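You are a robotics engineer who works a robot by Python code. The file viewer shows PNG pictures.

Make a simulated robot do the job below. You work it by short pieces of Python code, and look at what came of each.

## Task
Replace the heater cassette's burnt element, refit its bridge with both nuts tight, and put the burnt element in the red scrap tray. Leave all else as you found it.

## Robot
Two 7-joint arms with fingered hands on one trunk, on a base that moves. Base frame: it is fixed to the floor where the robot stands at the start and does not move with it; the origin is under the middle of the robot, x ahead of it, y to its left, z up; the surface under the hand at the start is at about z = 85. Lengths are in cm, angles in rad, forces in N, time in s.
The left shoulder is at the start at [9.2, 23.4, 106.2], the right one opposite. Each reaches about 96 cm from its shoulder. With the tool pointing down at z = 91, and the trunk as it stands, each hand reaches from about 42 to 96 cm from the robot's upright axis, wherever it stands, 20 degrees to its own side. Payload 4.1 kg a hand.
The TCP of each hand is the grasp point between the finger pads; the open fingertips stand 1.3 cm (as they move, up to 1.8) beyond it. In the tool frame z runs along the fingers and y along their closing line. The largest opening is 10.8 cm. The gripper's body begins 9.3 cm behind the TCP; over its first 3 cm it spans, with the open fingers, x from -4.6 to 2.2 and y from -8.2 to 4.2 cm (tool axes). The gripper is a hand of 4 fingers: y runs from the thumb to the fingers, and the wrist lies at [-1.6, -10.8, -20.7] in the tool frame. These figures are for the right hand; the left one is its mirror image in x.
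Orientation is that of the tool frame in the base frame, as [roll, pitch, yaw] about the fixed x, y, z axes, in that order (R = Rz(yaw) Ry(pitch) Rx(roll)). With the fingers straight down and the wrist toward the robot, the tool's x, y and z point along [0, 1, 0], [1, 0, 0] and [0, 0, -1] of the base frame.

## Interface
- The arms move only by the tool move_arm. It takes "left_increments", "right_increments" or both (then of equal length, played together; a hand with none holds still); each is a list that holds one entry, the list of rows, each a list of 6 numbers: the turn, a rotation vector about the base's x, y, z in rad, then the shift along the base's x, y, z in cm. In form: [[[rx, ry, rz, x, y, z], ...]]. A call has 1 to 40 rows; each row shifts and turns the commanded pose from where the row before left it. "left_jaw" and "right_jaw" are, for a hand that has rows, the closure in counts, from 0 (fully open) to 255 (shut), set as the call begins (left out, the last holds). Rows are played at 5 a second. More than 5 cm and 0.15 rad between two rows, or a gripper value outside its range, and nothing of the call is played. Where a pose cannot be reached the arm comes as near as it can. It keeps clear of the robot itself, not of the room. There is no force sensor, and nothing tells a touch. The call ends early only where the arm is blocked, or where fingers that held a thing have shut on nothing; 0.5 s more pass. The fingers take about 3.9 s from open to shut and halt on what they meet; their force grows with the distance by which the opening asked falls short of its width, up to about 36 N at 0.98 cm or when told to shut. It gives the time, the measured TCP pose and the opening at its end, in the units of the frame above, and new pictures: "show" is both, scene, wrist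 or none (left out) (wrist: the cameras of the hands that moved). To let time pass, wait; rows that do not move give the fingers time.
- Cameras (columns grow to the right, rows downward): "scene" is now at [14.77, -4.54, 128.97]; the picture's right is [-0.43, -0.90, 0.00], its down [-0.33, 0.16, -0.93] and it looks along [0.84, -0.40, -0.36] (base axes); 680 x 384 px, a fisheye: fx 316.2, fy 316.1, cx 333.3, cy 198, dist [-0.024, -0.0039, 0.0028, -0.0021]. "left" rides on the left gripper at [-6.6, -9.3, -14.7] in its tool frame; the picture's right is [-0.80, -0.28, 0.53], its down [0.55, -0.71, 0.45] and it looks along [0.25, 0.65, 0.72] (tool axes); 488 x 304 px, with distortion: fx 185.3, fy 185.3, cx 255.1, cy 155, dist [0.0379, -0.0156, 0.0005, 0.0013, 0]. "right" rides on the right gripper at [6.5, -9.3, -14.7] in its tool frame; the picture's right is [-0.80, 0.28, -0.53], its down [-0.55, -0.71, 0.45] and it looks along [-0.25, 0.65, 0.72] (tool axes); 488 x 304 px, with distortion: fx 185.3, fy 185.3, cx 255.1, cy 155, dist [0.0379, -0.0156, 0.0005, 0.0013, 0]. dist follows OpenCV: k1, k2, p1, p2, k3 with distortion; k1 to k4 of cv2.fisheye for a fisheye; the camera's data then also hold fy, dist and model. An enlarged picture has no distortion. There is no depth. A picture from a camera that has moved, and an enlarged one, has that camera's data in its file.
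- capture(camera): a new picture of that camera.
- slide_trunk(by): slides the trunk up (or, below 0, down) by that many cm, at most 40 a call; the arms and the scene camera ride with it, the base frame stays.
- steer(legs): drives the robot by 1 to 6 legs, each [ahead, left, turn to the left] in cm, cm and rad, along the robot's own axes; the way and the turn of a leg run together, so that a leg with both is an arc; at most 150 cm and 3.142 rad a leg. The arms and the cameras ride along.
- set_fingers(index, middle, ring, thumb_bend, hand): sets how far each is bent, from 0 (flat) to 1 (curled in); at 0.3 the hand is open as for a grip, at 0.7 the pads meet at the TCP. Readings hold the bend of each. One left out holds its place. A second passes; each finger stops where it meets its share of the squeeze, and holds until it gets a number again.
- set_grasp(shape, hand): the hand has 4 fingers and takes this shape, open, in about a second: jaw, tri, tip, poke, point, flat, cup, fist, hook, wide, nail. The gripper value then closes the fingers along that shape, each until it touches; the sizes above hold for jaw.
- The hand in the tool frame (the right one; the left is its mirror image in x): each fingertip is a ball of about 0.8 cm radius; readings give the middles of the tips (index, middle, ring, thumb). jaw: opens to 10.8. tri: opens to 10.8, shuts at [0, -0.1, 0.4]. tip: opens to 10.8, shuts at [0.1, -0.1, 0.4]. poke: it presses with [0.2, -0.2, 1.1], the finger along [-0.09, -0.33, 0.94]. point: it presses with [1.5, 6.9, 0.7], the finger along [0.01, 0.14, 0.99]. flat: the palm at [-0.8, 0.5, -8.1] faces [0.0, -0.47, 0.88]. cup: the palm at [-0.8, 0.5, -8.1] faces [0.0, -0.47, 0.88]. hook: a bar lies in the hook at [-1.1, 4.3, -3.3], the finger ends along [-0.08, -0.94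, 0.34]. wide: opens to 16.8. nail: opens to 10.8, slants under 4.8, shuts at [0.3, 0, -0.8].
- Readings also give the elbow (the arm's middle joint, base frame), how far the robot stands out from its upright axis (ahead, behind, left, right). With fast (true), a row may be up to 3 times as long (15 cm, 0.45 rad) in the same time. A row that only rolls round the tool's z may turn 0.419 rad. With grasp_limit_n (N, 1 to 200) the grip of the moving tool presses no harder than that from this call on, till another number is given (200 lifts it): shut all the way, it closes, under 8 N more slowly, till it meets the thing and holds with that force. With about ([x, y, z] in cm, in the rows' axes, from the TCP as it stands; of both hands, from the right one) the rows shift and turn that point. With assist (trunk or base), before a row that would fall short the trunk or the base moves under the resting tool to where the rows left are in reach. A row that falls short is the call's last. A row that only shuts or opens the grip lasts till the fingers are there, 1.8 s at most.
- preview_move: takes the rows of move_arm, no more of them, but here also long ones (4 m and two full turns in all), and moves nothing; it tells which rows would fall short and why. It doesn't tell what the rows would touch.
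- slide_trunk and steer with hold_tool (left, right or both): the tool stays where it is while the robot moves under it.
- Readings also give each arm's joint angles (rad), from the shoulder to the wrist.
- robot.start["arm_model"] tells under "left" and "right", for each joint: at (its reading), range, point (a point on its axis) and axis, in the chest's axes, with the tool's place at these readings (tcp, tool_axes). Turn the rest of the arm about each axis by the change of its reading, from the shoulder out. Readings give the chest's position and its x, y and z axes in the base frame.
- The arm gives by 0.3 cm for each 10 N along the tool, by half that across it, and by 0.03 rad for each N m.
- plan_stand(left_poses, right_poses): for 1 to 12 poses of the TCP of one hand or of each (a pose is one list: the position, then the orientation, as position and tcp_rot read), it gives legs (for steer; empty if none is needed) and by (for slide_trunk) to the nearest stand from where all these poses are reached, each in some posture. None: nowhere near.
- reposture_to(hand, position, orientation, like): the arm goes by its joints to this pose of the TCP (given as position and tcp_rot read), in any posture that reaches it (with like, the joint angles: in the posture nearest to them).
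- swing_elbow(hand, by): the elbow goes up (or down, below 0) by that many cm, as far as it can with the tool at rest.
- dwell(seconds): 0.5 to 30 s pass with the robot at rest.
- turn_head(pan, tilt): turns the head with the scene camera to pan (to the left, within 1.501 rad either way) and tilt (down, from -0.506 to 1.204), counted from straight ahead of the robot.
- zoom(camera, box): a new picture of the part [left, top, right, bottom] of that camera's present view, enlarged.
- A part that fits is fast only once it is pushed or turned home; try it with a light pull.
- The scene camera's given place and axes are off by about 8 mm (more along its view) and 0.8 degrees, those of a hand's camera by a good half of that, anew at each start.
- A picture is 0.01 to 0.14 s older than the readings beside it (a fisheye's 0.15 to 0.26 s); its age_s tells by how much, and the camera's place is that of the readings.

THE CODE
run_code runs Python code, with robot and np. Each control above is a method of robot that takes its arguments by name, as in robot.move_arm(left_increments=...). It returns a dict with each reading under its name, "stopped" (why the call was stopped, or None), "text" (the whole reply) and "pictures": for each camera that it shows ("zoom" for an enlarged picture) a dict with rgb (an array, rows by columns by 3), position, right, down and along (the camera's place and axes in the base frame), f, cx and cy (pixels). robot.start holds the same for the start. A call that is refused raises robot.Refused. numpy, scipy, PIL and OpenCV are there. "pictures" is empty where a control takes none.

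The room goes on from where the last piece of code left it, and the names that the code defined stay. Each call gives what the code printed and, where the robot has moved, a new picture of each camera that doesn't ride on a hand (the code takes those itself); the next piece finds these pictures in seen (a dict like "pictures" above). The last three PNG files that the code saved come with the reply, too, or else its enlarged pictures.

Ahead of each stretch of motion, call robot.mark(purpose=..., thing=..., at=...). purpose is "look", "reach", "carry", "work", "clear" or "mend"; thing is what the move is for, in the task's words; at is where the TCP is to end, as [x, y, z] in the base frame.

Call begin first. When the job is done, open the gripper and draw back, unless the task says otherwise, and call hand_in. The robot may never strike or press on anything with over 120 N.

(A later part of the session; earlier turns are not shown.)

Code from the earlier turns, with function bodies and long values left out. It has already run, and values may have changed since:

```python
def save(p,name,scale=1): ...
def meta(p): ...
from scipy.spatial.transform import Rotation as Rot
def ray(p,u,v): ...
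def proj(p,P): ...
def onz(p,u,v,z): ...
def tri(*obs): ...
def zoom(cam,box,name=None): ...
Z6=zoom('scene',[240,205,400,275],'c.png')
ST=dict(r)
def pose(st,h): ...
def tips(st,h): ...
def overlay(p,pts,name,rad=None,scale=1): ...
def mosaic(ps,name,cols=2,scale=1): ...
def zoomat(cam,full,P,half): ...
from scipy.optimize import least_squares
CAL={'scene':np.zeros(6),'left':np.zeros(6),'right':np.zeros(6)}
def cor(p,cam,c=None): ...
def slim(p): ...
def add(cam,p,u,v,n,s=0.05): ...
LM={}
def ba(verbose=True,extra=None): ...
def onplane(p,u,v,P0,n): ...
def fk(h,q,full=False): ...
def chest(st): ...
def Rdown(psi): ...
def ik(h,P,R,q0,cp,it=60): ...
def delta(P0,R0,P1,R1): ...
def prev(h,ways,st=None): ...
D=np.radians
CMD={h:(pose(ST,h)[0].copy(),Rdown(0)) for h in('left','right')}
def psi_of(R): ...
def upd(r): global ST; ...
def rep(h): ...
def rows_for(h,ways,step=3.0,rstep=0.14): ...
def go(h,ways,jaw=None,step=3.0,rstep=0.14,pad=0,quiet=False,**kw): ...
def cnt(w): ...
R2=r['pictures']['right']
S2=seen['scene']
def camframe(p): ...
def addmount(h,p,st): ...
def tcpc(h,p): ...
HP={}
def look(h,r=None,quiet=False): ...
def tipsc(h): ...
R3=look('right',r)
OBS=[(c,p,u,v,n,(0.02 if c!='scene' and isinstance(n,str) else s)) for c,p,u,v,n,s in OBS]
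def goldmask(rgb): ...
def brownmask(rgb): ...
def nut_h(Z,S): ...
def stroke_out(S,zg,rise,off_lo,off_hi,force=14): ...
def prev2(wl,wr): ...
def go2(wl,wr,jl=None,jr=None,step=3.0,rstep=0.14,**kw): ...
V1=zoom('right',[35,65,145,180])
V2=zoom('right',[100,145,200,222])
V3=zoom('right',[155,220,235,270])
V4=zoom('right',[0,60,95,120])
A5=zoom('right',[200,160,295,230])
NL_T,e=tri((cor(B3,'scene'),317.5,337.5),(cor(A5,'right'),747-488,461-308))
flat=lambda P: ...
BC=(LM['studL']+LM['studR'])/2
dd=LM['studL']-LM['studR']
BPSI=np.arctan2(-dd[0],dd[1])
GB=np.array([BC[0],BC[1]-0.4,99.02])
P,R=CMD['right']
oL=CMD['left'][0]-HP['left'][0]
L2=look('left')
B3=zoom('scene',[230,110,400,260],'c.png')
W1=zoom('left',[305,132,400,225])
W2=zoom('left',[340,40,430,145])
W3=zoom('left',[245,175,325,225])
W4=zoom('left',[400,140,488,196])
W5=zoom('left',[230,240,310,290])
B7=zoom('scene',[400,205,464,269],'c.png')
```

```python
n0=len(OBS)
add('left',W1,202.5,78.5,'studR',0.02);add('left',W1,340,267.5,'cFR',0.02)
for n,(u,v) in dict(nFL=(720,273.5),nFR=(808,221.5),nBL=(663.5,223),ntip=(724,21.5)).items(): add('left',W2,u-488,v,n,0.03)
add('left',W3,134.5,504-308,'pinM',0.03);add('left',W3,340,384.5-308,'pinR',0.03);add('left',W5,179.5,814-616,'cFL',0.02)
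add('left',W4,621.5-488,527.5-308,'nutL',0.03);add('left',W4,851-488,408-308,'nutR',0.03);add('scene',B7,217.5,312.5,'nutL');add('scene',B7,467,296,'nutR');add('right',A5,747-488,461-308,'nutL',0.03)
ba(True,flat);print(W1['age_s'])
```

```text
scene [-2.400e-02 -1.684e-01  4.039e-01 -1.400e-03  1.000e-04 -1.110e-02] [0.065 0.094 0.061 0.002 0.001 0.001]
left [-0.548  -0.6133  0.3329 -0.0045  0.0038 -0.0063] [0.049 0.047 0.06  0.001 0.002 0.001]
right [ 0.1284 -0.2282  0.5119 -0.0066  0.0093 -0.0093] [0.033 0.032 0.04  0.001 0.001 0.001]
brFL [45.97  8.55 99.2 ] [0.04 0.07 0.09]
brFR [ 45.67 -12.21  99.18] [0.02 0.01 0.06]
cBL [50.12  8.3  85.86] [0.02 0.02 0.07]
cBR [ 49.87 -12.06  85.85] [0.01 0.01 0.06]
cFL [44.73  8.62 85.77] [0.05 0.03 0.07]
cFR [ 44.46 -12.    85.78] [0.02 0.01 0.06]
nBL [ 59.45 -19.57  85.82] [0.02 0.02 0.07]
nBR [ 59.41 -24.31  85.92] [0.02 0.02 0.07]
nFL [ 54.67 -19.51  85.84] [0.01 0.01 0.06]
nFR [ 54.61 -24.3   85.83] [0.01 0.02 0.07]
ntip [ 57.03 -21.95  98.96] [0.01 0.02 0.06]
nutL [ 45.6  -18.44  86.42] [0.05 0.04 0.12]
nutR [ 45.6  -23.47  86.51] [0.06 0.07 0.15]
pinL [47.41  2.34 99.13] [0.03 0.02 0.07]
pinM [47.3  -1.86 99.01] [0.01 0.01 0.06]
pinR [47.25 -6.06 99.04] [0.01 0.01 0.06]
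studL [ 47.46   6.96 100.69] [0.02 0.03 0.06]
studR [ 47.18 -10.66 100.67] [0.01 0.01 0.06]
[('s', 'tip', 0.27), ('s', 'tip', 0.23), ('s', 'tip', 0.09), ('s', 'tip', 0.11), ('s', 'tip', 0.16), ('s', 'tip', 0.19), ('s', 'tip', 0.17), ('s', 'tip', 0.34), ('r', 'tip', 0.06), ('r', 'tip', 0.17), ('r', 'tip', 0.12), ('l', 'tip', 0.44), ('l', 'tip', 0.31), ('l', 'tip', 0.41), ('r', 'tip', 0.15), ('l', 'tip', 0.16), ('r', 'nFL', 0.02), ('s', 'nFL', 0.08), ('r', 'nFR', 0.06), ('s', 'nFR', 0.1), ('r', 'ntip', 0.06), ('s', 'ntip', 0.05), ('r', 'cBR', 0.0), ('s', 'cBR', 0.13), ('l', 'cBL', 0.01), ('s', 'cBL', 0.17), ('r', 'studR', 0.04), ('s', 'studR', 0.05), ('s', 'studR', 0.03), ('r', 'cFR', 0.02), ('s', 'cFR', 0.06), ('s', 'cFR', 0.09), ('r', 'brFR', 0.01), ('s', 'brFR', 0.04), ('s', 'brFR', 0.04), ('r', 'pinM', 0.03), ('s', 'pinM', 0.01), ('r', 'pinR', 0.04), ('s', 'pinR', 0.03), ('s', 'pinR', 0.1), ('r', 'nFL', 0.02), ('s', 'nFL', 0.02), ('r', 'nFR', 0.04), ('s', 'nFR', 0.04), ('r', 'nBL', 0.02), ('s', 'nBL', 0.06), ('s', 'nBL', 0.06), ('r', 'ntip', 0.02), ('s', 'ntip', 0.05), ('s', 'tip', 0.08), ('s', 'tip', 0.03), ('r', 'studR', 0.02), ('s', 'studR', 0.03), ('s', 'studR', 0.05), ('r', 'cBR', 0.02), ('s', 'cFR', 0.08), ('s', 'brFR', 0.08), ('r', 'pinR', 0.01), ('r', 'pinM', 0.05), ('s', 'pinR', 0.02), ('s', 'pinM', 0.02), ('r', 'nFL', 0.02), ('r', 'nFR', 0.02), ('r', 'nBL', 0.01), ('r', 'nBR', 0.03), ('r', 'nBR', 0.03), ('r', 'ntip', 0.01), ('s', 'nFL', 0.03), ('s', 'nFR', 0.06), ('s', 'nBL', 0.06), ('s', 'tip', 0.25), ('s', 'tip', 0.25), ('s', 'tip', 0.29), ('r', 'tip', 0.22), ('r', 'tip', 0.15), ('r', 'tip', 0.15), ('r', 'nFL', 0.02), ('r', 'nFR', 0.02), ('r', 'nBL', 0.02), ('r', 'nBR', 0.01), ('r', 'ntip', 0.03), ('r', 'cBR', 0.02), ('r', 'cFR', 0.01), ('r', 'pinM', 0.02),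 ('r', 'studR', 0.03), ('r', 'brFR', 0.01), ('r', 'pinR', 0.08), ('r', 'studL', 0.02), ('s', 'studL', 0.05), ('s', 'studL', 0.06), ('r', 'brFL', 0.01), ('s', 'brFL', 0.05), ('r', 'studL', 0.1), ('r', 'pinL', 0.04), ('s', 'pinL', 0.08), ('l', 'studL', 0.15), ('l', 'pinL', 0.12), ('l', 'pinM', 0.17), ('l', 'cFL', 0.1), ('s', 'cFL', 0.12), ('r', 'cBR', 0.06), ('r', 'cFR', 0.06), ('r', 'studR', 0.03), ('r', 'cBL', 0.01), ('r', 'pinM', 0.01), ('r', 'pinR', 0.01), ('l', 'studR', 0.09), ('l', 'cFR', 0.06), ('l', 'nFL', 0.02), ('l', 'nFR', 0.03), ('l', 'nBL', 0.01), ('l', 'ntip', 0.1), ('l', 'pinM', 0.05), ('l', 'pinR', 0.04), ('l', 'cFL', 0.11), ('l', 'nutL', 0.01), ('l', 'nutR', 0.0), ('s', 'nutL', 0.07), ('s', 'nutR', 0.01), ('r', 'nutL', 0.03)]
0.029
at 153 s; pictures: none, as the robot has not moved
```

```python
def skey(cam,p): return (cam,)+tuple(np.round(p['position'],2))
STOP={}
def ba2(verbose=True,extra=flat,sp=0.06,sr=0.001):
    names=sorted({o[4] for o in OBS if isinstance(o[4],str)})
    names=[n for n in names if sum(1 for o in OBS if isinstance(o[4],str) and o[4]==n)>1]
    cams=['scene','left','right'];use=[o for o in OBS if not isinstance(o[4],str) or o[4] in names]
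    stops=list(dict.fromkeys(skey(o[0],o[1]) for o in use));nn=len(names)
    x0=np.concatenate([CAL[c] for c in cams]+[tri(*[(cor(o[1],o[0]),o[2],o[3]) for o in use if isinstance(o[4],str) and o[4]==n])[0] for n in names]+[np.zeros(6*len(stops))])
    O=[];A=[];DC=[];ci=[];si=[];ni=[];FX=[];SG=[];own=[]
    for cam,p,u,v,n,s in use:
        o,d=ray(p,u,v);a=np.column_stack([p['right'],p['down'],p['along']])
        O.append(o);A.append(a);DC.append(np.linalg.solve(a,d));ci.append(cams.index(cam));si.append(stops.index(skey(cam,p)))
        st=isinstance(n,str);ni.append(names.index(n) if st else -1);FX.append(np.zeros(3) if st else n);SG.append(min(s,0.025) if st and s<0.09 else s);own.append(0. if (not st and cam!='scene') else 1.)
    O,A,DC,ci,si,ni,FX,SG,own=map(np.array,(O,A,DC,ci,si,ni,FX,SG,own))
    def res(x,raw=False):
        C=x[:18].reshape(3,6);P=x[18:18+3*nn].reshape(nn,3);S=x[18+3*nn:].reshape(-1,6)
        Sx=S[si]*own[:,None]
        oo=O+np.einsum('nij,nj->ni',A,C[ci,:3])+Sx[:,:3]
        d=Rot.from_rotvec(Sx[:,3:]).apply(np.einsum('nij,nj->ni',A,Rot.from_rotvec(C[ci,3:]).apply(DC)));d/=np.linalg.norm(d,axis=1)[:,None]
        X=np.where((ni>=0)[:,None],P[ni],FX)-oo;e=X-d*(X*d).sum(1)[:,None]
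        if raw: return e
        out=[(e/SG[:,None]).ravel(),C[0]/np.array([.5,.5,.9,.009,.009,.009]),(C[1:]/np.array([.3,.3,.5,.006,.006,.006])).ravel(),(S/np.array([sp]*3+[sr]*3)).ravel()]
        if extra: out.append(np.array(extra(dict(zip(names,P)))))
        return np.concatenate(out)
    s=least_squares(res,x0,loss='soft_l1',f_scale=2.5)
    for i,c in enumerate(cams): CAL[c]=s.x[6*i:6*i+6]
    for i,n in enumerate(names): LM[n]=s.x[18+3*i:21+3*i]
    for k,v in zip(stops,s.x[18+3*nn:].reshape(-1,6)): STOP[k]=v
    if verbose:
        for c in cams: print(c,np.round(CAL[c],4).tolist())
        print({n:np.round(LM[n],2).tolist() for n in names})
        for k in stops: print(k[0],[float(a) for a in k[1:]],np.round(STOP[k][:3],2),np.round(STOP[k][3:],4))
        e=np.linalg.norm(res(s.x,True),axis=1);print([(o[0][0],o[4] if isinstance(o[4],str) else 'tip',round(float(x),2)) for o,x in zip(use,e) if x>0.05])
ba2()
```

```text
scene [-0.081, -0.1495, 0.4211, -0.0015, 0.0021, -0.0124]
left [-0.5199, -0.353, 0.5156, 0.0003, 0.0097, -0.0082]
right [0.1372, -0.2108, 0.4465, -0.0058, 0.0107, -0.0075]
{'brFL': [45.89, 8.53, 99.24], 'brFR': [45.66, -12.25, 99.2], 'cBL': [50.1, 8.32, 85.81], 'cBR': [49.85, -12.11, 85.8], 'cFL': [44.73, 8.37, 85.85], 'cFR': [44.47, -12.03, 85.86], 'nBL': [59.47, -19.64, 85.85], 'nBR': [59.4, -24.41, 85.9], 'nFL': [54.67, -19.58, 85.85], 'nFR': [54.6, -24.38, 85.85], 'ntip': [57.03, -22.02, 98.98], 'nutL': [45.69, -18.51, 86.31], 'nutR': [45.7, -23.61, 86.3], 'pinL': [47.33, 2.33, 99.03], 'pinM': [47.29, -1.87, 99.0], 'pinR': [47.23, -6.07, 99.02], 'studL': [47.39, 6.93, 100.71], 'studR': [47.17, -10.67, 100.7]}
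scene [14.52, -0.97, 125.25] [ 0.03 -0.02  0.01] [-0.0007 -0.0009 -0.0001]
right [47.34, -29.13, 132.77] [-0.06 -0.05 -0.01] [-0.001   0.0006 -0.0002]
left [54.82, 15.63, 125.97] [ 0.    0.05 -0.01] [ 0.0006 -0.0001 -0.0001]
right [45.48, -6.39, 126.04] [-0.01 -0.05 -0.01] [-0.     -0.0002  0.001 ]
scene [14.5, -0.86, 125.22] [-0.    0.01  0.02] [ 0.0002  0.0002 -0.    ]
right [54.12, -1.76, 120.11] [0.01 0.   0.02] [-0.     -0.0003 -0.0001]
scene [14.52, -0.78, 125.28] [0.   0.02 0.  ] [0.0002 0.0001 0.0002]
right [58.2, -12.52, 115.65] [ 0.   -0.07  0.02] [ 0.0004 -0.0001 -0.    ]
right [36.25, -13.44, 118.98] [-0.07  0.02 -0.06] [ 0.0001  0.0006 -0.0001]
scene [14.52, -0.89, 125.25] [-0.01 -0.   -0.01] [-0.0001  0.0002  0.    ]
right [57.25, 1.31, 117.72] [ 0.    0.   -0.01] [-0.0003  0.0005 -0.0005]
left [42.99, 4.14, 123.02] [-0.06 -0.08 -0.04] [-0.0007  0.0005 -0.    ]
left [37.78, -8.94, 116.61] [0.14 0.02 0.09] [-0.0002 -0.0006  0.0001]
scene [14.41, -1.02, 125.3] [-0.02  0.01 -0.02] [ 0.0002  0.0004 -0.    ]
right [35.3, -13.73, 101.32] [ 0.03 -0.    0.02] [-0.     -0.0001  0.    ]
[('s', 'tip', 0.2), ('s', 'tip', 0.15), ('s', 'tip', 0.08), ('s', 'tip', 0.06), ('s', 'tip', 0.07), ('s', 'tip', 0.06), ('s', 'tip', 0.24), ('r', 'tip', 0.07), ('r', 'tip', 0.13), ('r', 'tip', 0.1), ('l', 'tip', 0.22), ('l', 'tip', 0.08), ('l', 'tip', 0.19), ('r', 'tip', 0.16), ('l', 'tip', 0.09), ('s', 'tip', 0.08), ('s', 'tip', 0.26), ('s', 'tip', 0.27), ('s', 'tip', 0.31), ('r', 'tip', 0.19), ('r', 'tip', 0.14), ('r', 'tip', 0.16)]
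at 153 s; pictures: none, as the robot has not moved
```

```python
def rel(h,d,rv=None,**kw):
    P,R=CMD[h];R1=R if rv is None else Rot.from_rotvec(rv).as_matrix()@R
    st=kw.pop('step',1.0)
    r=go(h,[(P+np.array(d,float),R1,st)],quiet=True,**kw);return look(h)
rel('left',[0.1,0.15,-2.9],[0.001,-0.005,0.002],step=1.0,jaw=cnt(4.6))
go('left',[],jaw=cnt(1.8),grasp_limit_n=25,pad=1,quiet=True);L3=look('left');print(ST['left_fingertips'],ST['left_position'])
BR_GRIP=(HP['left'][0].copy(),HP['left'][1].copy(),CMD['left'])
G1=zoom('left',[215,150,315,250]);G2=zoom('left',[320,105,410,170]);G3=zoom('left',[165,225,245,275]);G4=zoom('left',[260,145,360,210])
mosaic([G1,G2,G3,G4],'a.png');save(L3,'b.png',2)
B3=zoom('scene',[230,110,400,260],'c.png')
```

```text
t=154.5 left P=[47.41 -2.29 99.06] psi=-0.8 dP=[-0.03  0.12  0.23] dR=[-0.0012  0.002  -0.0042] open=4.6 
t=155.8 left P=[47.36 -2.32 99.02] psi=-0.8 dP=[-0.08  0.09  0.19] dR=[-0.0007  0.0029 -0.004 ] open=2.46 
[[-0.82, 1.91, 0.39], [0.95, 2.01, 0.46], [2.68, 1.89, 0.05], [0.15, -2.07, 0.22]] [47.36, -2.3, 99.05]
at 156 s; pictures: scene, a.png, b.png, c.png
```

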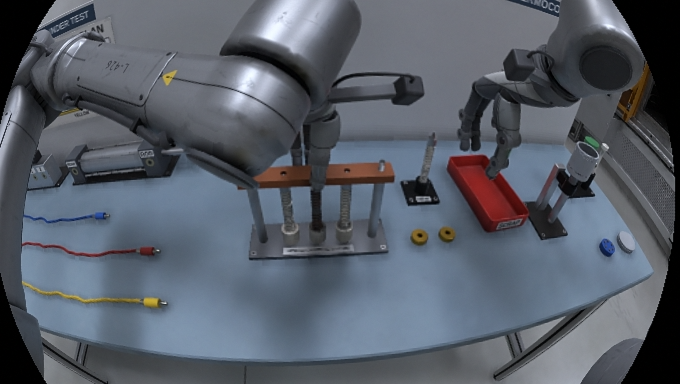

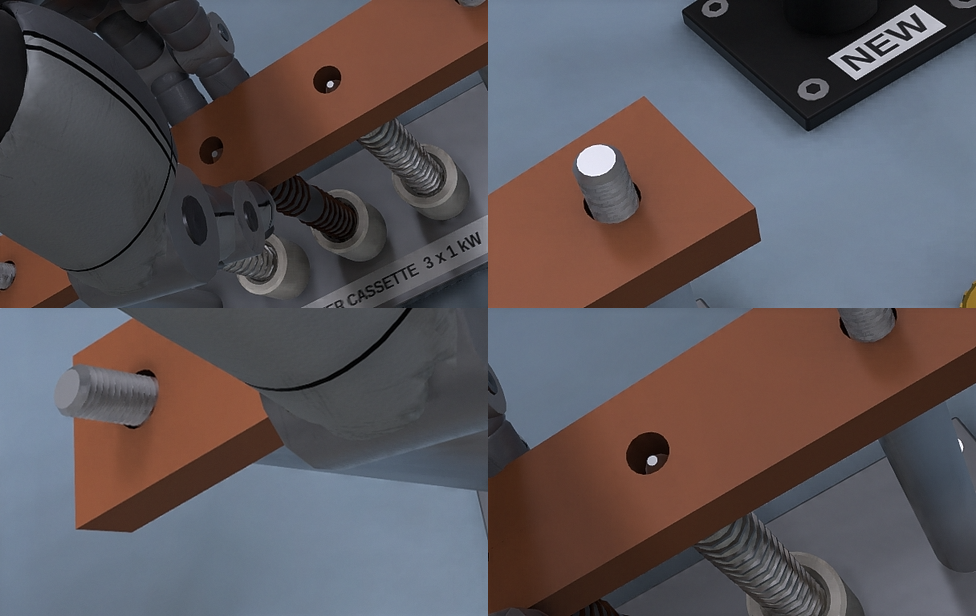

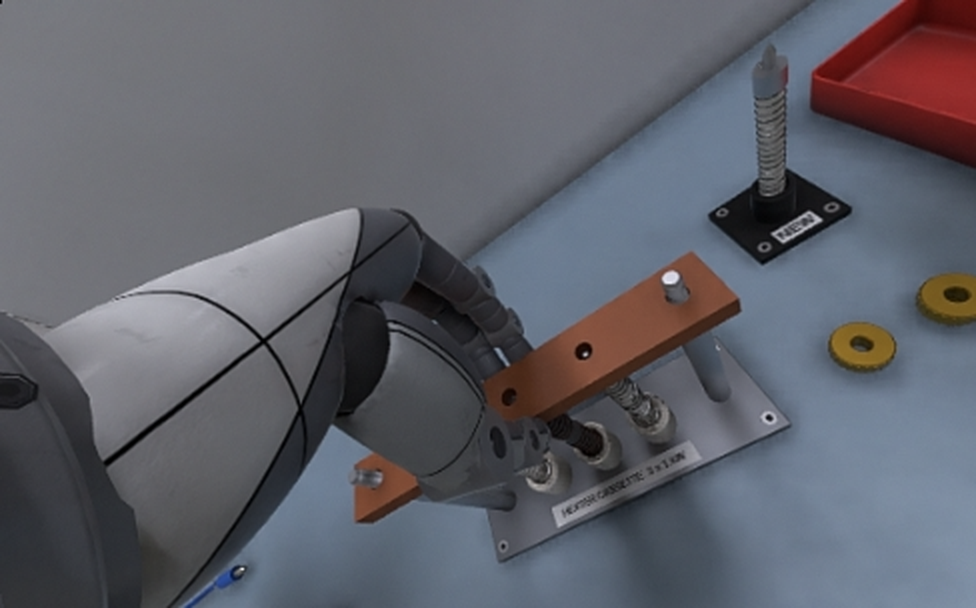

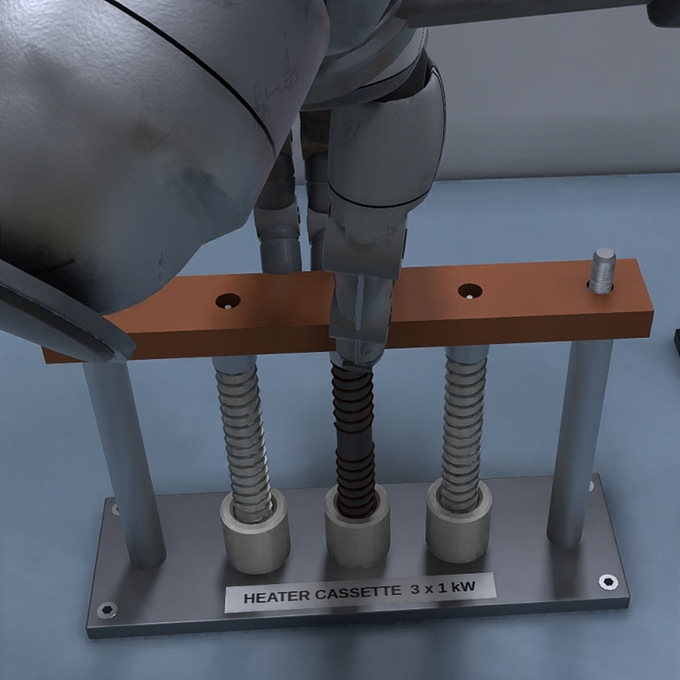

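```python
robot.mark(purpose="carry",thing="bridge",at=[53,24,106])
L4=rel('left',[0,0,3.5],step=0.5);print(ST['left_fingertips'])
H1=zoom('left',[215,150,315,250]);H2=zoom('left',[320,105,410,170]);H3=zoom('left',[165,225,245,275]);H4=zoom('left',[260,145,360,210])
mosaic([H1,H2,H3,H4],'a.png');save(L4,'b.png',2)
B3=zoom('scene',[230,110,400,260],'c.png')
```

```text
t=157.7 left P=[ 47.29  -2.17 102.5 ] psi=-0.3 dP=[-0.15  0.23  0.17] dR=[-0.0009  0.0038  0.0037] open=2.44 
[[-0.86, 1.94, 0.41], [0.97, 1.88, 0.4], [2.68, 1.89, 0.05], [0.15, -2.07, 0.22]]
at 158 s; pictures: scene, a.png, b.png, c.png
```

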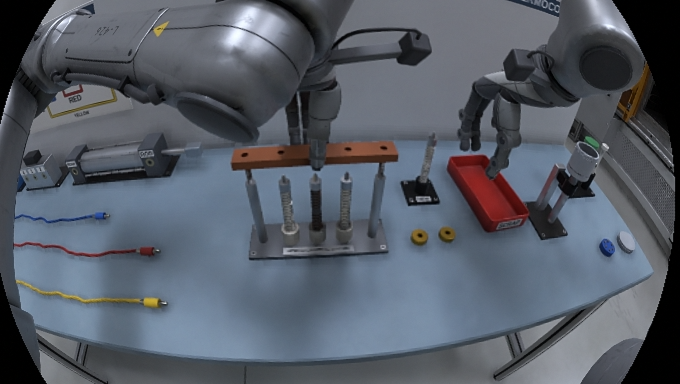

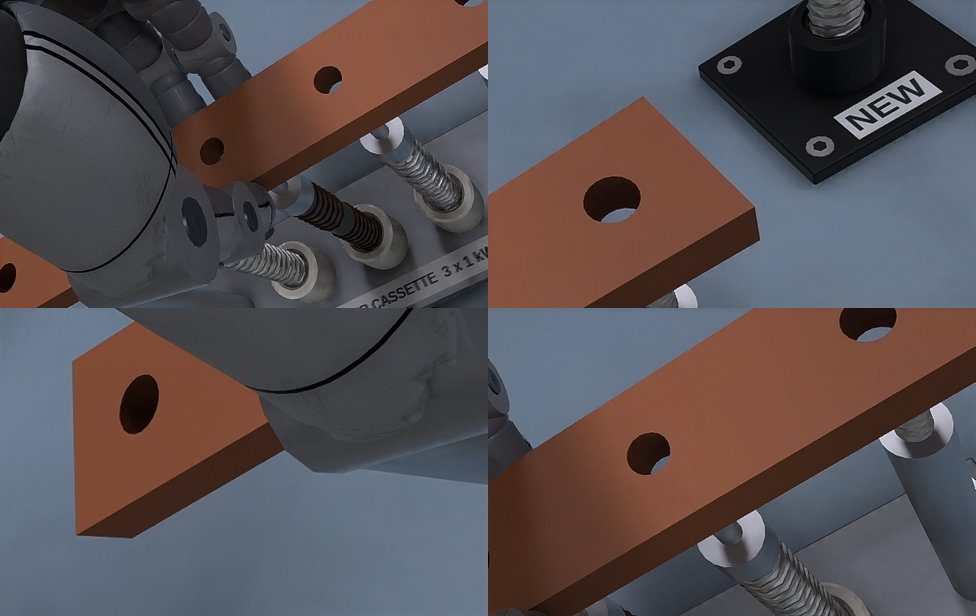

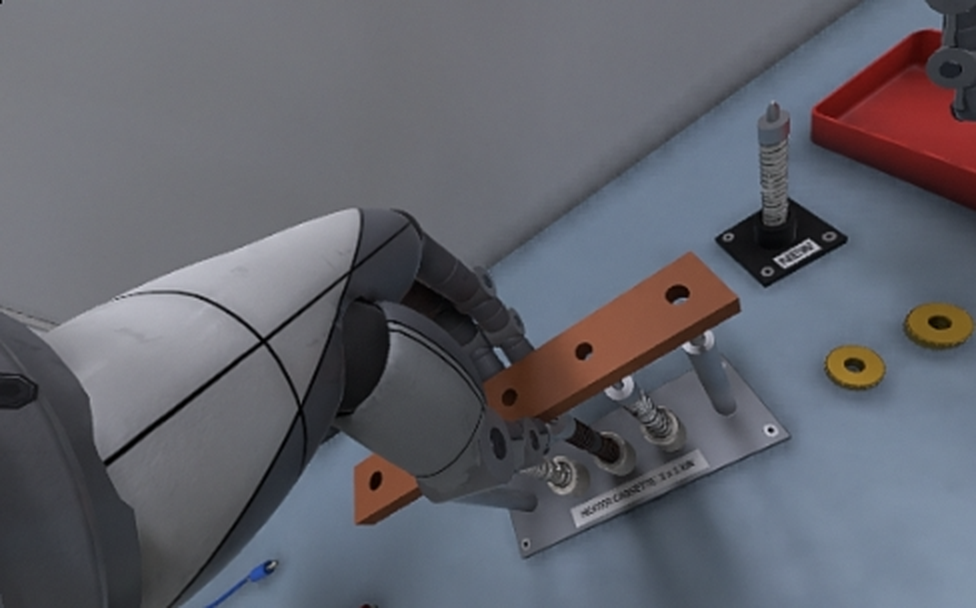

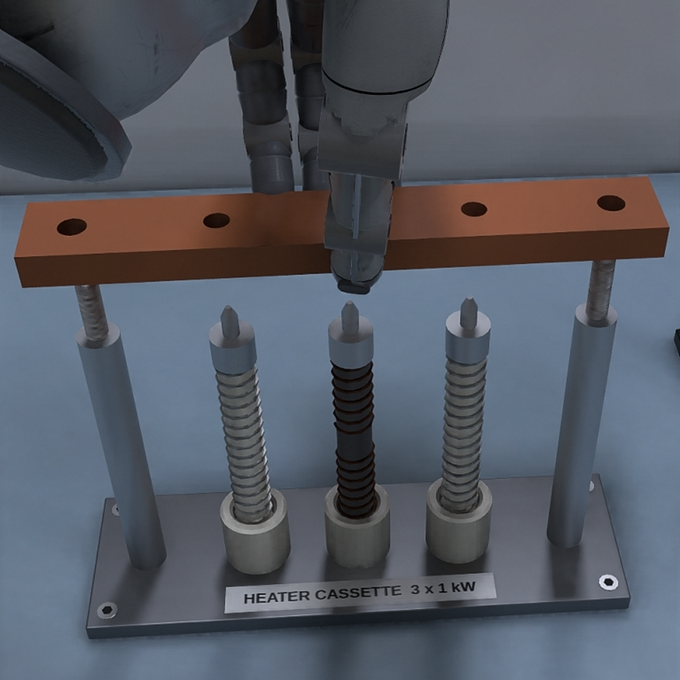

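```python
BR_UP=(HP['left'][0].copy(),HP['left'][1].copy(),CMD['left'])
P,R=CMD['left']
go('left',[(P+[0.3,1.0,2.4],R,1.5),([50,10,106],R),([53,25,106],R)],quiet=True,step=3.2);look('left')
robot.mark(purpose="reach",thing="burnt element",at=[47.3,-1.9,97.6])
r=upd(robot.set_grasp(shape='tip',hand='right'));print(ST['right_fingertips'],ST['right_bend'])
def Rlean(psi,b): return Rot.from_euler('y',-D(b)).as_matrix()@Rdown(D(psi))
for b in (25,35,45,55):
  x=prev('right',[([47.3,-1.9,103],Rdown(0)),([47.3,-1.9,97.6],Rdown(0)),([47.3,-1.9,103],Rdown(0)),([41,-3,103],Rdown(0)),([41,-18,104],Rlean(-35,0)),([45,-35.6,104],Rlean(-90,b/2)),([50,-35.6,96],Rlean(-90,b)),([50,-35.6,88],Rlean(-90,b))]);print(b,x['text'].split('\n')[0][:300])
E0=zoom('scene',[270,160,365,255],'c.png');print(meta(E0))
E1=zoom('scene',[285,160,349,224],'b.png');print(meta(E1))
T0=zoom('scene',[435,140,545,245],'a.png');print(meta(T0))
```

```text
t=160.5 left P=[ 52.94  25.07 106.11] psi=-0.5 dP=[-0.06  0.07  0.11] dR=[-0.0004 -0.0022  0.0003] open=2.49 
[[0.07, 5.91, 0.42], [-1.0, -0.48, -4.85], [-2.71, -0.69, -6.06], [-0.67, -6.1, 0.23]] [0.31, 0.91, 0.95, 0.32]
25 every row is in reach
35 every row is in reach
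45 every row is in reach
55 every row is in reach
{'position': [14.39, -0.88, 125.26], 'right': [-0.0984, -0.9951, 0.0004], 'down': [-0.6806, 0.067, -0.7295], 'along': [0.726, -0.0721, -0.6839], 'f': 2212.3, 'cx': 454.5, 'cy': 270.7, 'age_s': 0.206}
{'position': [14.39, -0.88, 125.26], 'right': [-0.0984, -0.9951, 0.0004], 'down': [-0.6806, 0.067, -0.7295], 'along': [0.726, -0.0721, -0.6839], 'f': 2536.7, 'cx': 473.0, 'cy': 389.2, 'age_s': 0.206}
{'position': [14.39, -0.88, 125.26], 'right': [-0.0984, -0.9951, 0.0004], 'down': [-0.6806, 0.067, -0.7295], 'along': [0.726, -0.0721, -0.6839], 'f': 1408.0, 'cx': -470.7, 'cy': 370.4, 'age_s': 0.206}
at 161 s; pictures: scene, c.png, b.png, a.png
```

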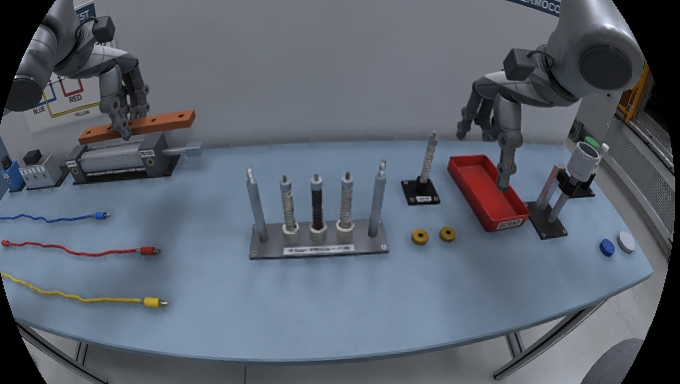

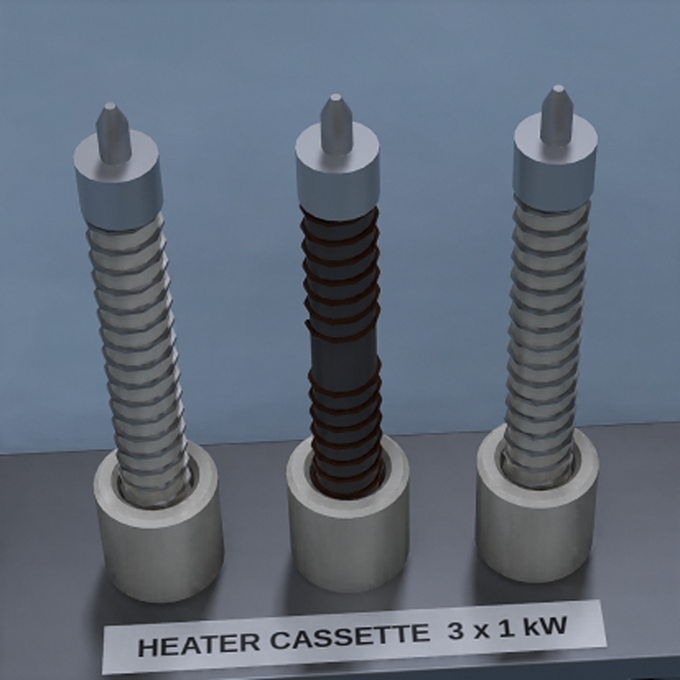

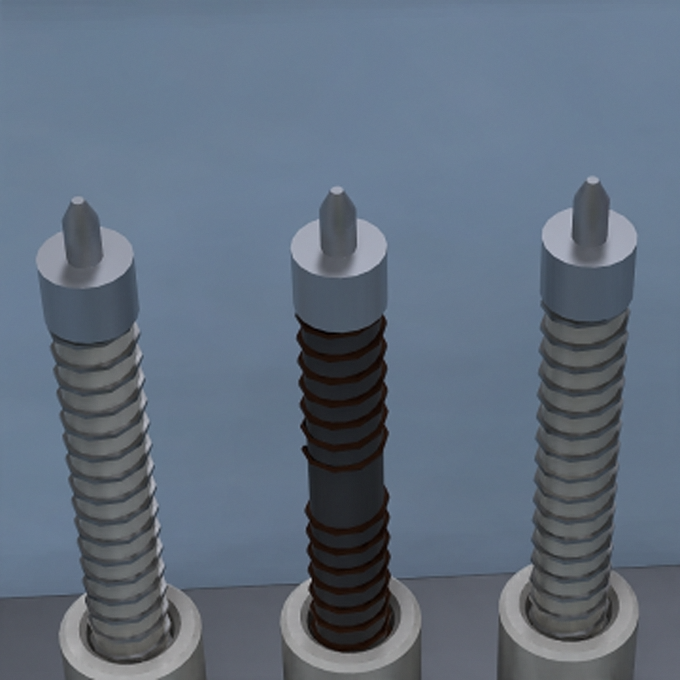

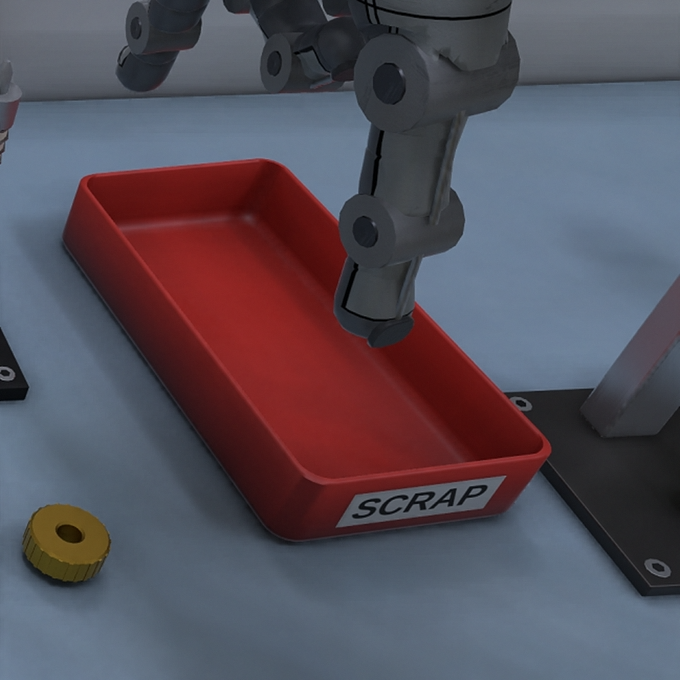

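```python
c=cor(E1,'scene');X=np.array([47.29,0,0]);ex=np.array([1.,0,0])
for n,(u,v) in dict(tipL=(78,200),tipM=(337,190),tipR=(592.5,180),capM=(338.5,246)).items(): print(n,np.round(onplane(c,u,v,X,ex),2))
print('capbot',np.round(onplane(c,340,332,X-[0.78,0,0],ex),2))
c=cor(E0,'scene')
for n,(u,v) in dict(sockL=(156,483),sockM=(348,472),sockR=(537,463)).items(): print(n,np.round(onplane(c,u,v,X,ex),2))
EM=np.array([47.29,-1.87,97.65]);look('right');oR=CMD['right'][0]-HP['right'][0]
go('right',[([45.5,-18,105.5],Rdown(0)),([47,-7,105.5],Rdown(0)),(EM+oR+[0,-0.8,6],Rdown(0)),(EM+oR+[0,0,3.3],Rdown(0),1.5)],jaw=cnt(3.6),quiet=True,step=2.6)
R6=look('right');print(ST['right_fingertips']);save(R6,'b.png',2)
A5=zoom('right',[190,160,295,240]);overlay(cor(A5,'right'),[LM['pinM'],LM['pinL']]+list(tipsc('right')),'a.png',None,2)
B3=zoom('scene',[260,110,390,240],'c.png')
```

```text
tipL [47.29  2.32 99.08]
tipM [47.29 -1.88 99.02]
tipR [47.29 -6.09 98.97]
capM [47.29 -1.87 97.83]
capbot [46.51 -1.83 96.61]
sockL [47.29  2.33 88.5 ]
sockM [47.29 -1.87 88.47]
sockR [47.29 -6.07 88.38]
t=161.4 right P=[ 44.82 -23.48 103.15] psi=0.5 dP=[-0.18  0.52  0.15] dR=[ 0.0014 -0.0033  0.0079] open=10.26 
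t=165.1 right P=[ 47.07  -1.84 100.96] psi=0.4 dP=[-0.4   0.55  0.16] dR=[-0.0005  0.0008  0.0077] open=3.53 
[[0.0, 2.51, 0.36], [-1.05, -0.4, -5.11], [-2.71, -0.69, -6.06], [-0.1, -2.6, 0.28]]
at 165 s; pictures: scene, b.png, a.png, c.png
```

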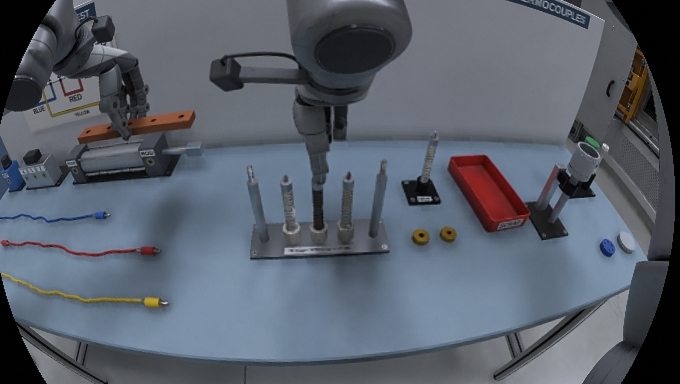

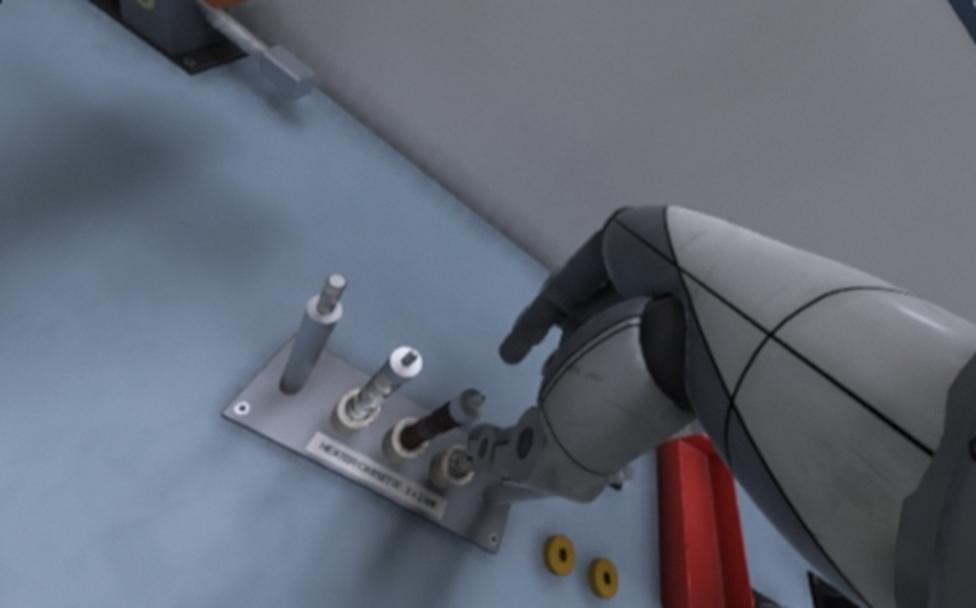

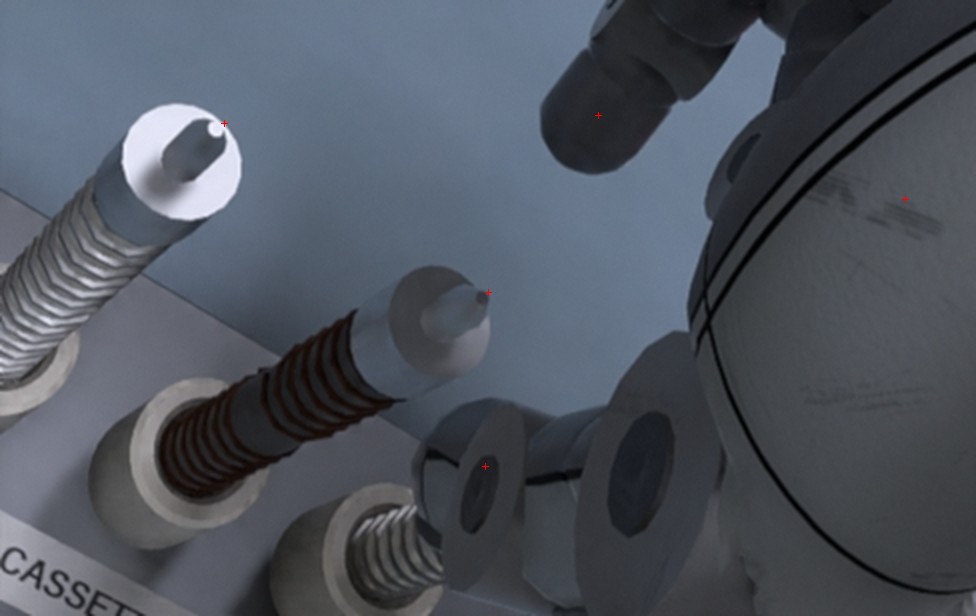

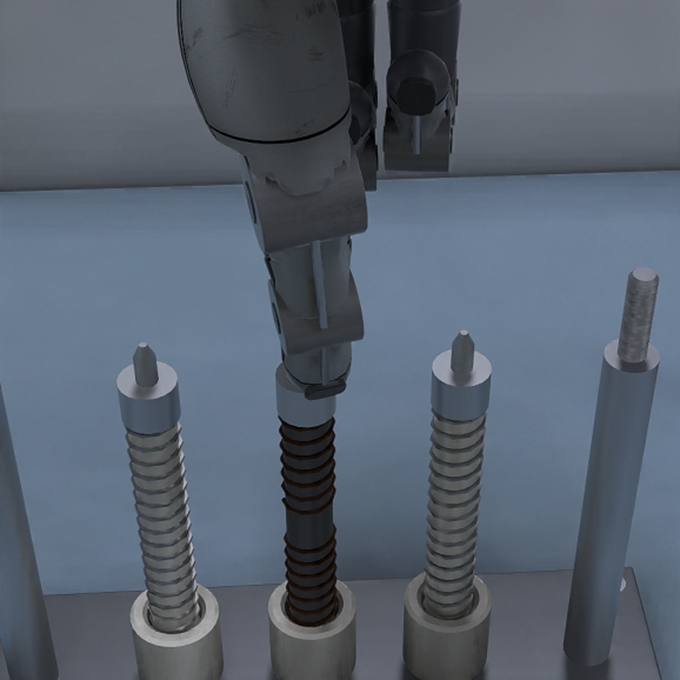

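```python
rel('right',[0.2,0.06,-3.45],step=1.2)
go('right',[],jaw=255,grasp_limit_n=20,pad=1,quiet=True);look('right');print(ST['right_fingertips'])
EG=HP['right'][0].copy()
A1=zoom('right',[190,160,295,240]);B1=zoom('scene',[260,120,390,250])
robot.mark(purpose="work",thing="burnt element",at=[47.3,-1.9,101.5])
rel('right',[0,0,1.2],step=0.3);print(ST['right_fingertips'])
A2=zoom('right',[190,160,295,240]);B2=zoom('scene',[260,120,390,250])
mosaic([A1,A2],'a.png');mosaic([B1,B2],'c.png')
```

```text
t=166.2 right P=[47.3  -1.75 97.38] psi=0.4 dP=[-0.37  0.58  0.03] dR=[-0.0036  0.0006  0.0072] open=3.53 
t=168.1 right P=[47.31 -1.73 97.33] psi=0.4 dP=[-0.36  0.59 -0.02] dR=[-0.0036 -0.      0.0074] open=1.15 
[[0.13, 1.12, 0.35], [-0.85, -0.35, -5.7], [-2.69, -0.72, -6.53], [0.0, -1.5, 0.32]]
t=169.4 right P=[47.34 -1.84 98.7 ] psi=0.4 dP=[-0.33  0.48  0.15] dR=[-0.0019 -0.0006  0.0062] open=1.14 
[[0.13, 1.12, 0.35], [-0.96, -0.17, -6.29], [-2.59, -0.46, -7.17], [0.0, -1.5, 0.32]]
at 169 s; pictures: scene, a.png, c.png
```

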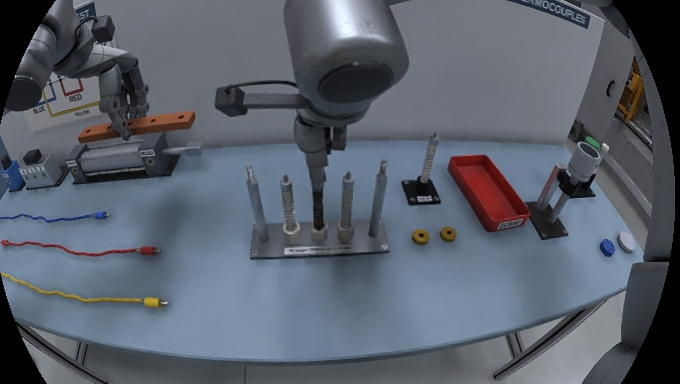

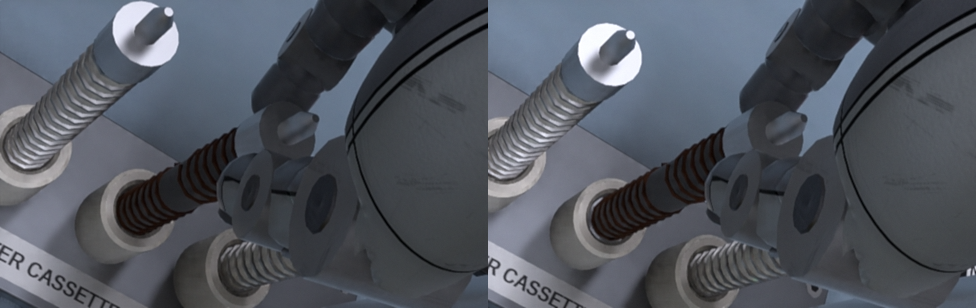

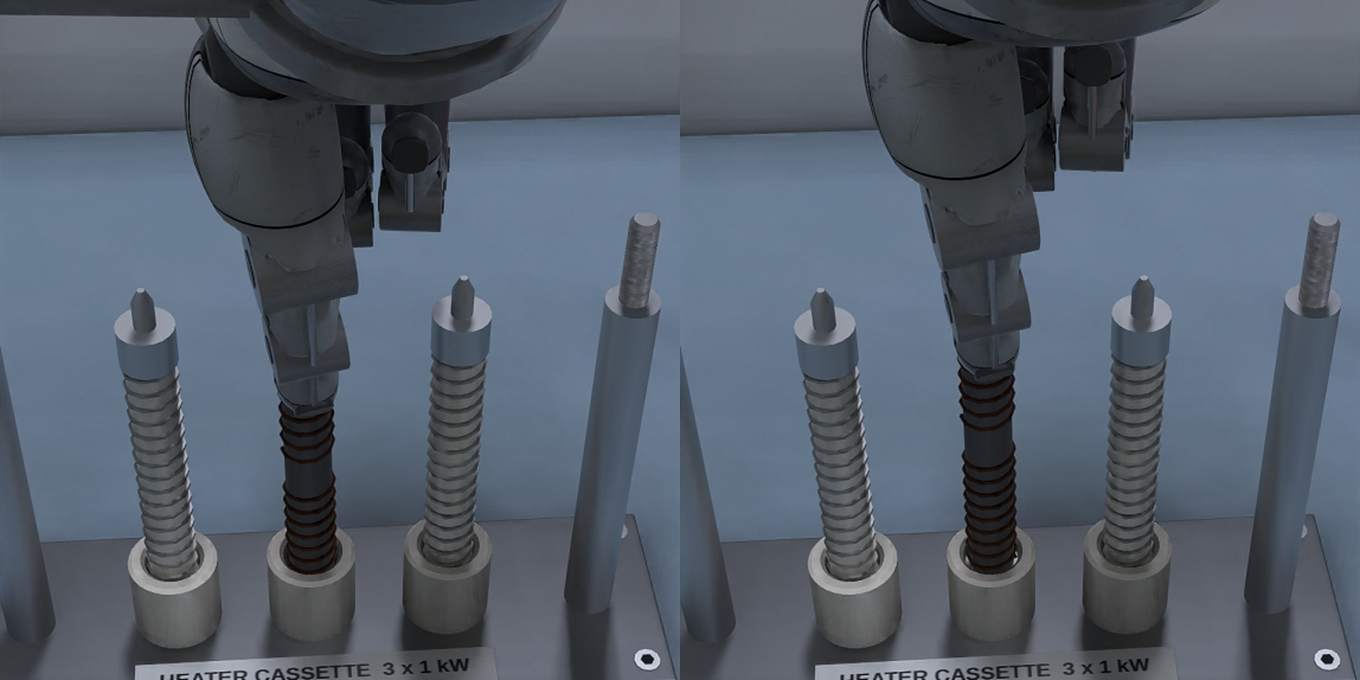

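```python
robot.mark(purpose="carry",thing="burnt element",at=[50,-35.6,88.5])
R7=rel('right',[0,0,3.6],step=0.9)
A2=zoom('right',[170,165,285,250]);save(A2,'a.png',2);B2=zoom('scene',[285,190,349,254],'c.png')
```

```text
t=170.7 right P=[ 47.26  -1.79 102.21] psi=0.4 dP=[-0.41  0.53  0.06] dR=[-0.0027  0.0021  0.007 ] open=1.14
at 171 s; pictures: scene, a.png, c.png
```

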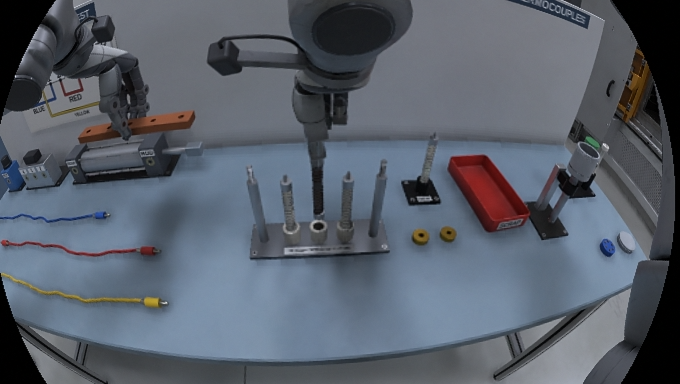

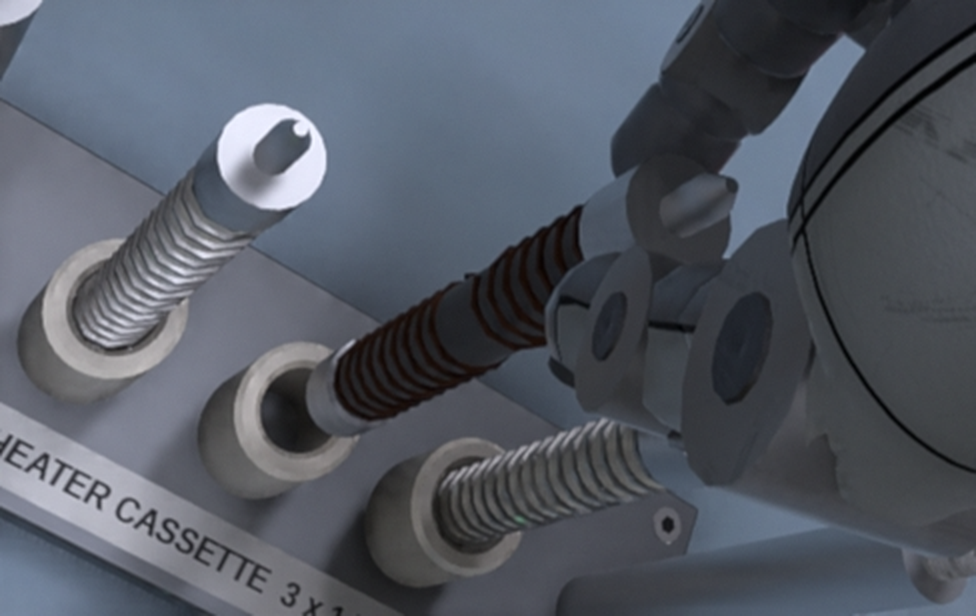

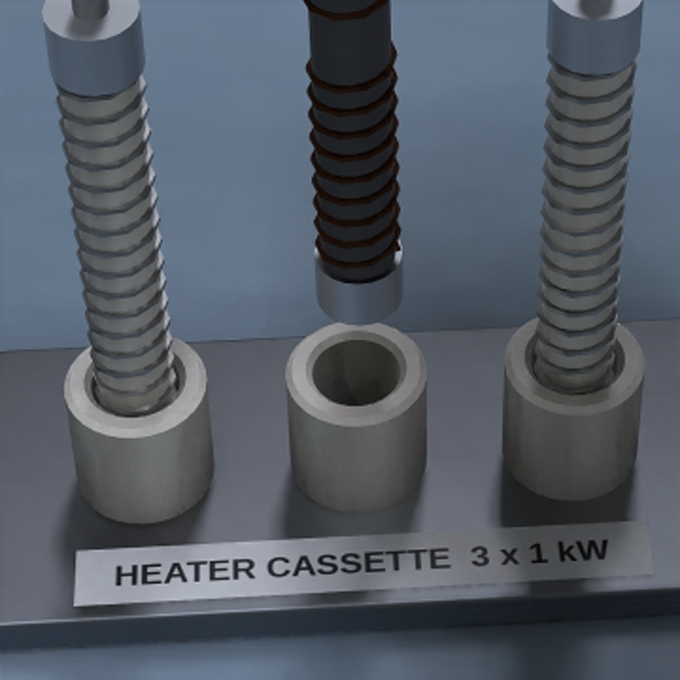

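```python
c=cor(B2,'scene');bot=onplane(c,360,323,X-[0.78,0,0],ex);print('bottom',bot,HP['right'][0][2]-bot[2])
print('socket',tri((c,356,367),(cor(A2,'right'),297/2,411/2)))
REF_OUT=(slim(A2),slim(B2),HP['right'][:2])
c=cor(T0,'scene')
for n,(u,v,z) in dict(post=(580,412,85.8),plate=(505,394,85.8),nl=(310,481,88.6),nr=(552,449,88.6),fl=(80,178,88.6),fr=(274,158,88.6)).items(): print(n,np.round(onz(c,u,v,z),1))
print('head',tri((cor(S2,'scene'),585,149),(cor(R2,'right'),574/2,106/2)))
print('tray near-left rim',tri((c,310,481),(cor(R3,'right'),257/2,203/2)),'near-right',tri((c,552,449),(cor(R3,'right'),174/2,103/2)))
```

```text
bottom [46.51       -1.92806376 90.71854596] 11.489998807977727
socket (array([46.99, -1.74, 88.91]), [0.12, 0.12])
post [ 50.6 -46.7  85.8]
plate [ 51.8 -44.3  85.8]
nl [ 45.6 -31.7  88.6]
nr [ 46.3 -41.2  88.6]
fl [ 63.9 -30.4  88.6]
fr [ 64.7 -39.9  88.6]
head (array([ 46.07, -47.14, 103.97]), [0.04, 0.04])
tray near-left rim (array([ 45.79, -31.89,  88.31]), [0.01, 0.01]) near-right (array([ 46.45, -41.37,  88.48]), [0.02, 0.02])
at 171 s; pictures: none, as the robot has not moved
```

```python
oR=CMD['right'][0]-HP['right'][0]
Rz4=Rot.from_euler('z',D(4)).as_matrix()
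A=lambda *p: np.array(p,float)+oR
go('right',[(A(44.5,-1.9,102.6),Rdown(0),2.8),(A(41.5,-4,103),Rdown(D(-5))),(A(41,-17,103.5),Rdown(D(-35))),(A(44,-29.5,103),Rlean(-70,20)),(A(49,-35.6,100.5),Rz4@Rlean(-90,40)),(A(53,-35.7,95.2),Rz4@Rlean(-90,42),2.2)],step=3.8,rstep=0.145,quiet=True)
R8=look('right');save(R8,'b.png',2);print(ST['right_joint angles'],ST['right_elbow'])
T1=zoom('scene',[415,110,555,245],'c.png')
```

```text
t=175.7 right P=[ 52.97 -35.82  95.12] psi=-85.8 dP=[-0.44  0.41 -0.02] dR=[-0.0059  0.0034  0.003 ] open=1.03 
[2.08, 1.463, -1.97, 2.358, -2.124, 1.602, -0.117] [24.85, -53.19, 124.78]
at 176 s; pictures: scene, b.png, c.png
```

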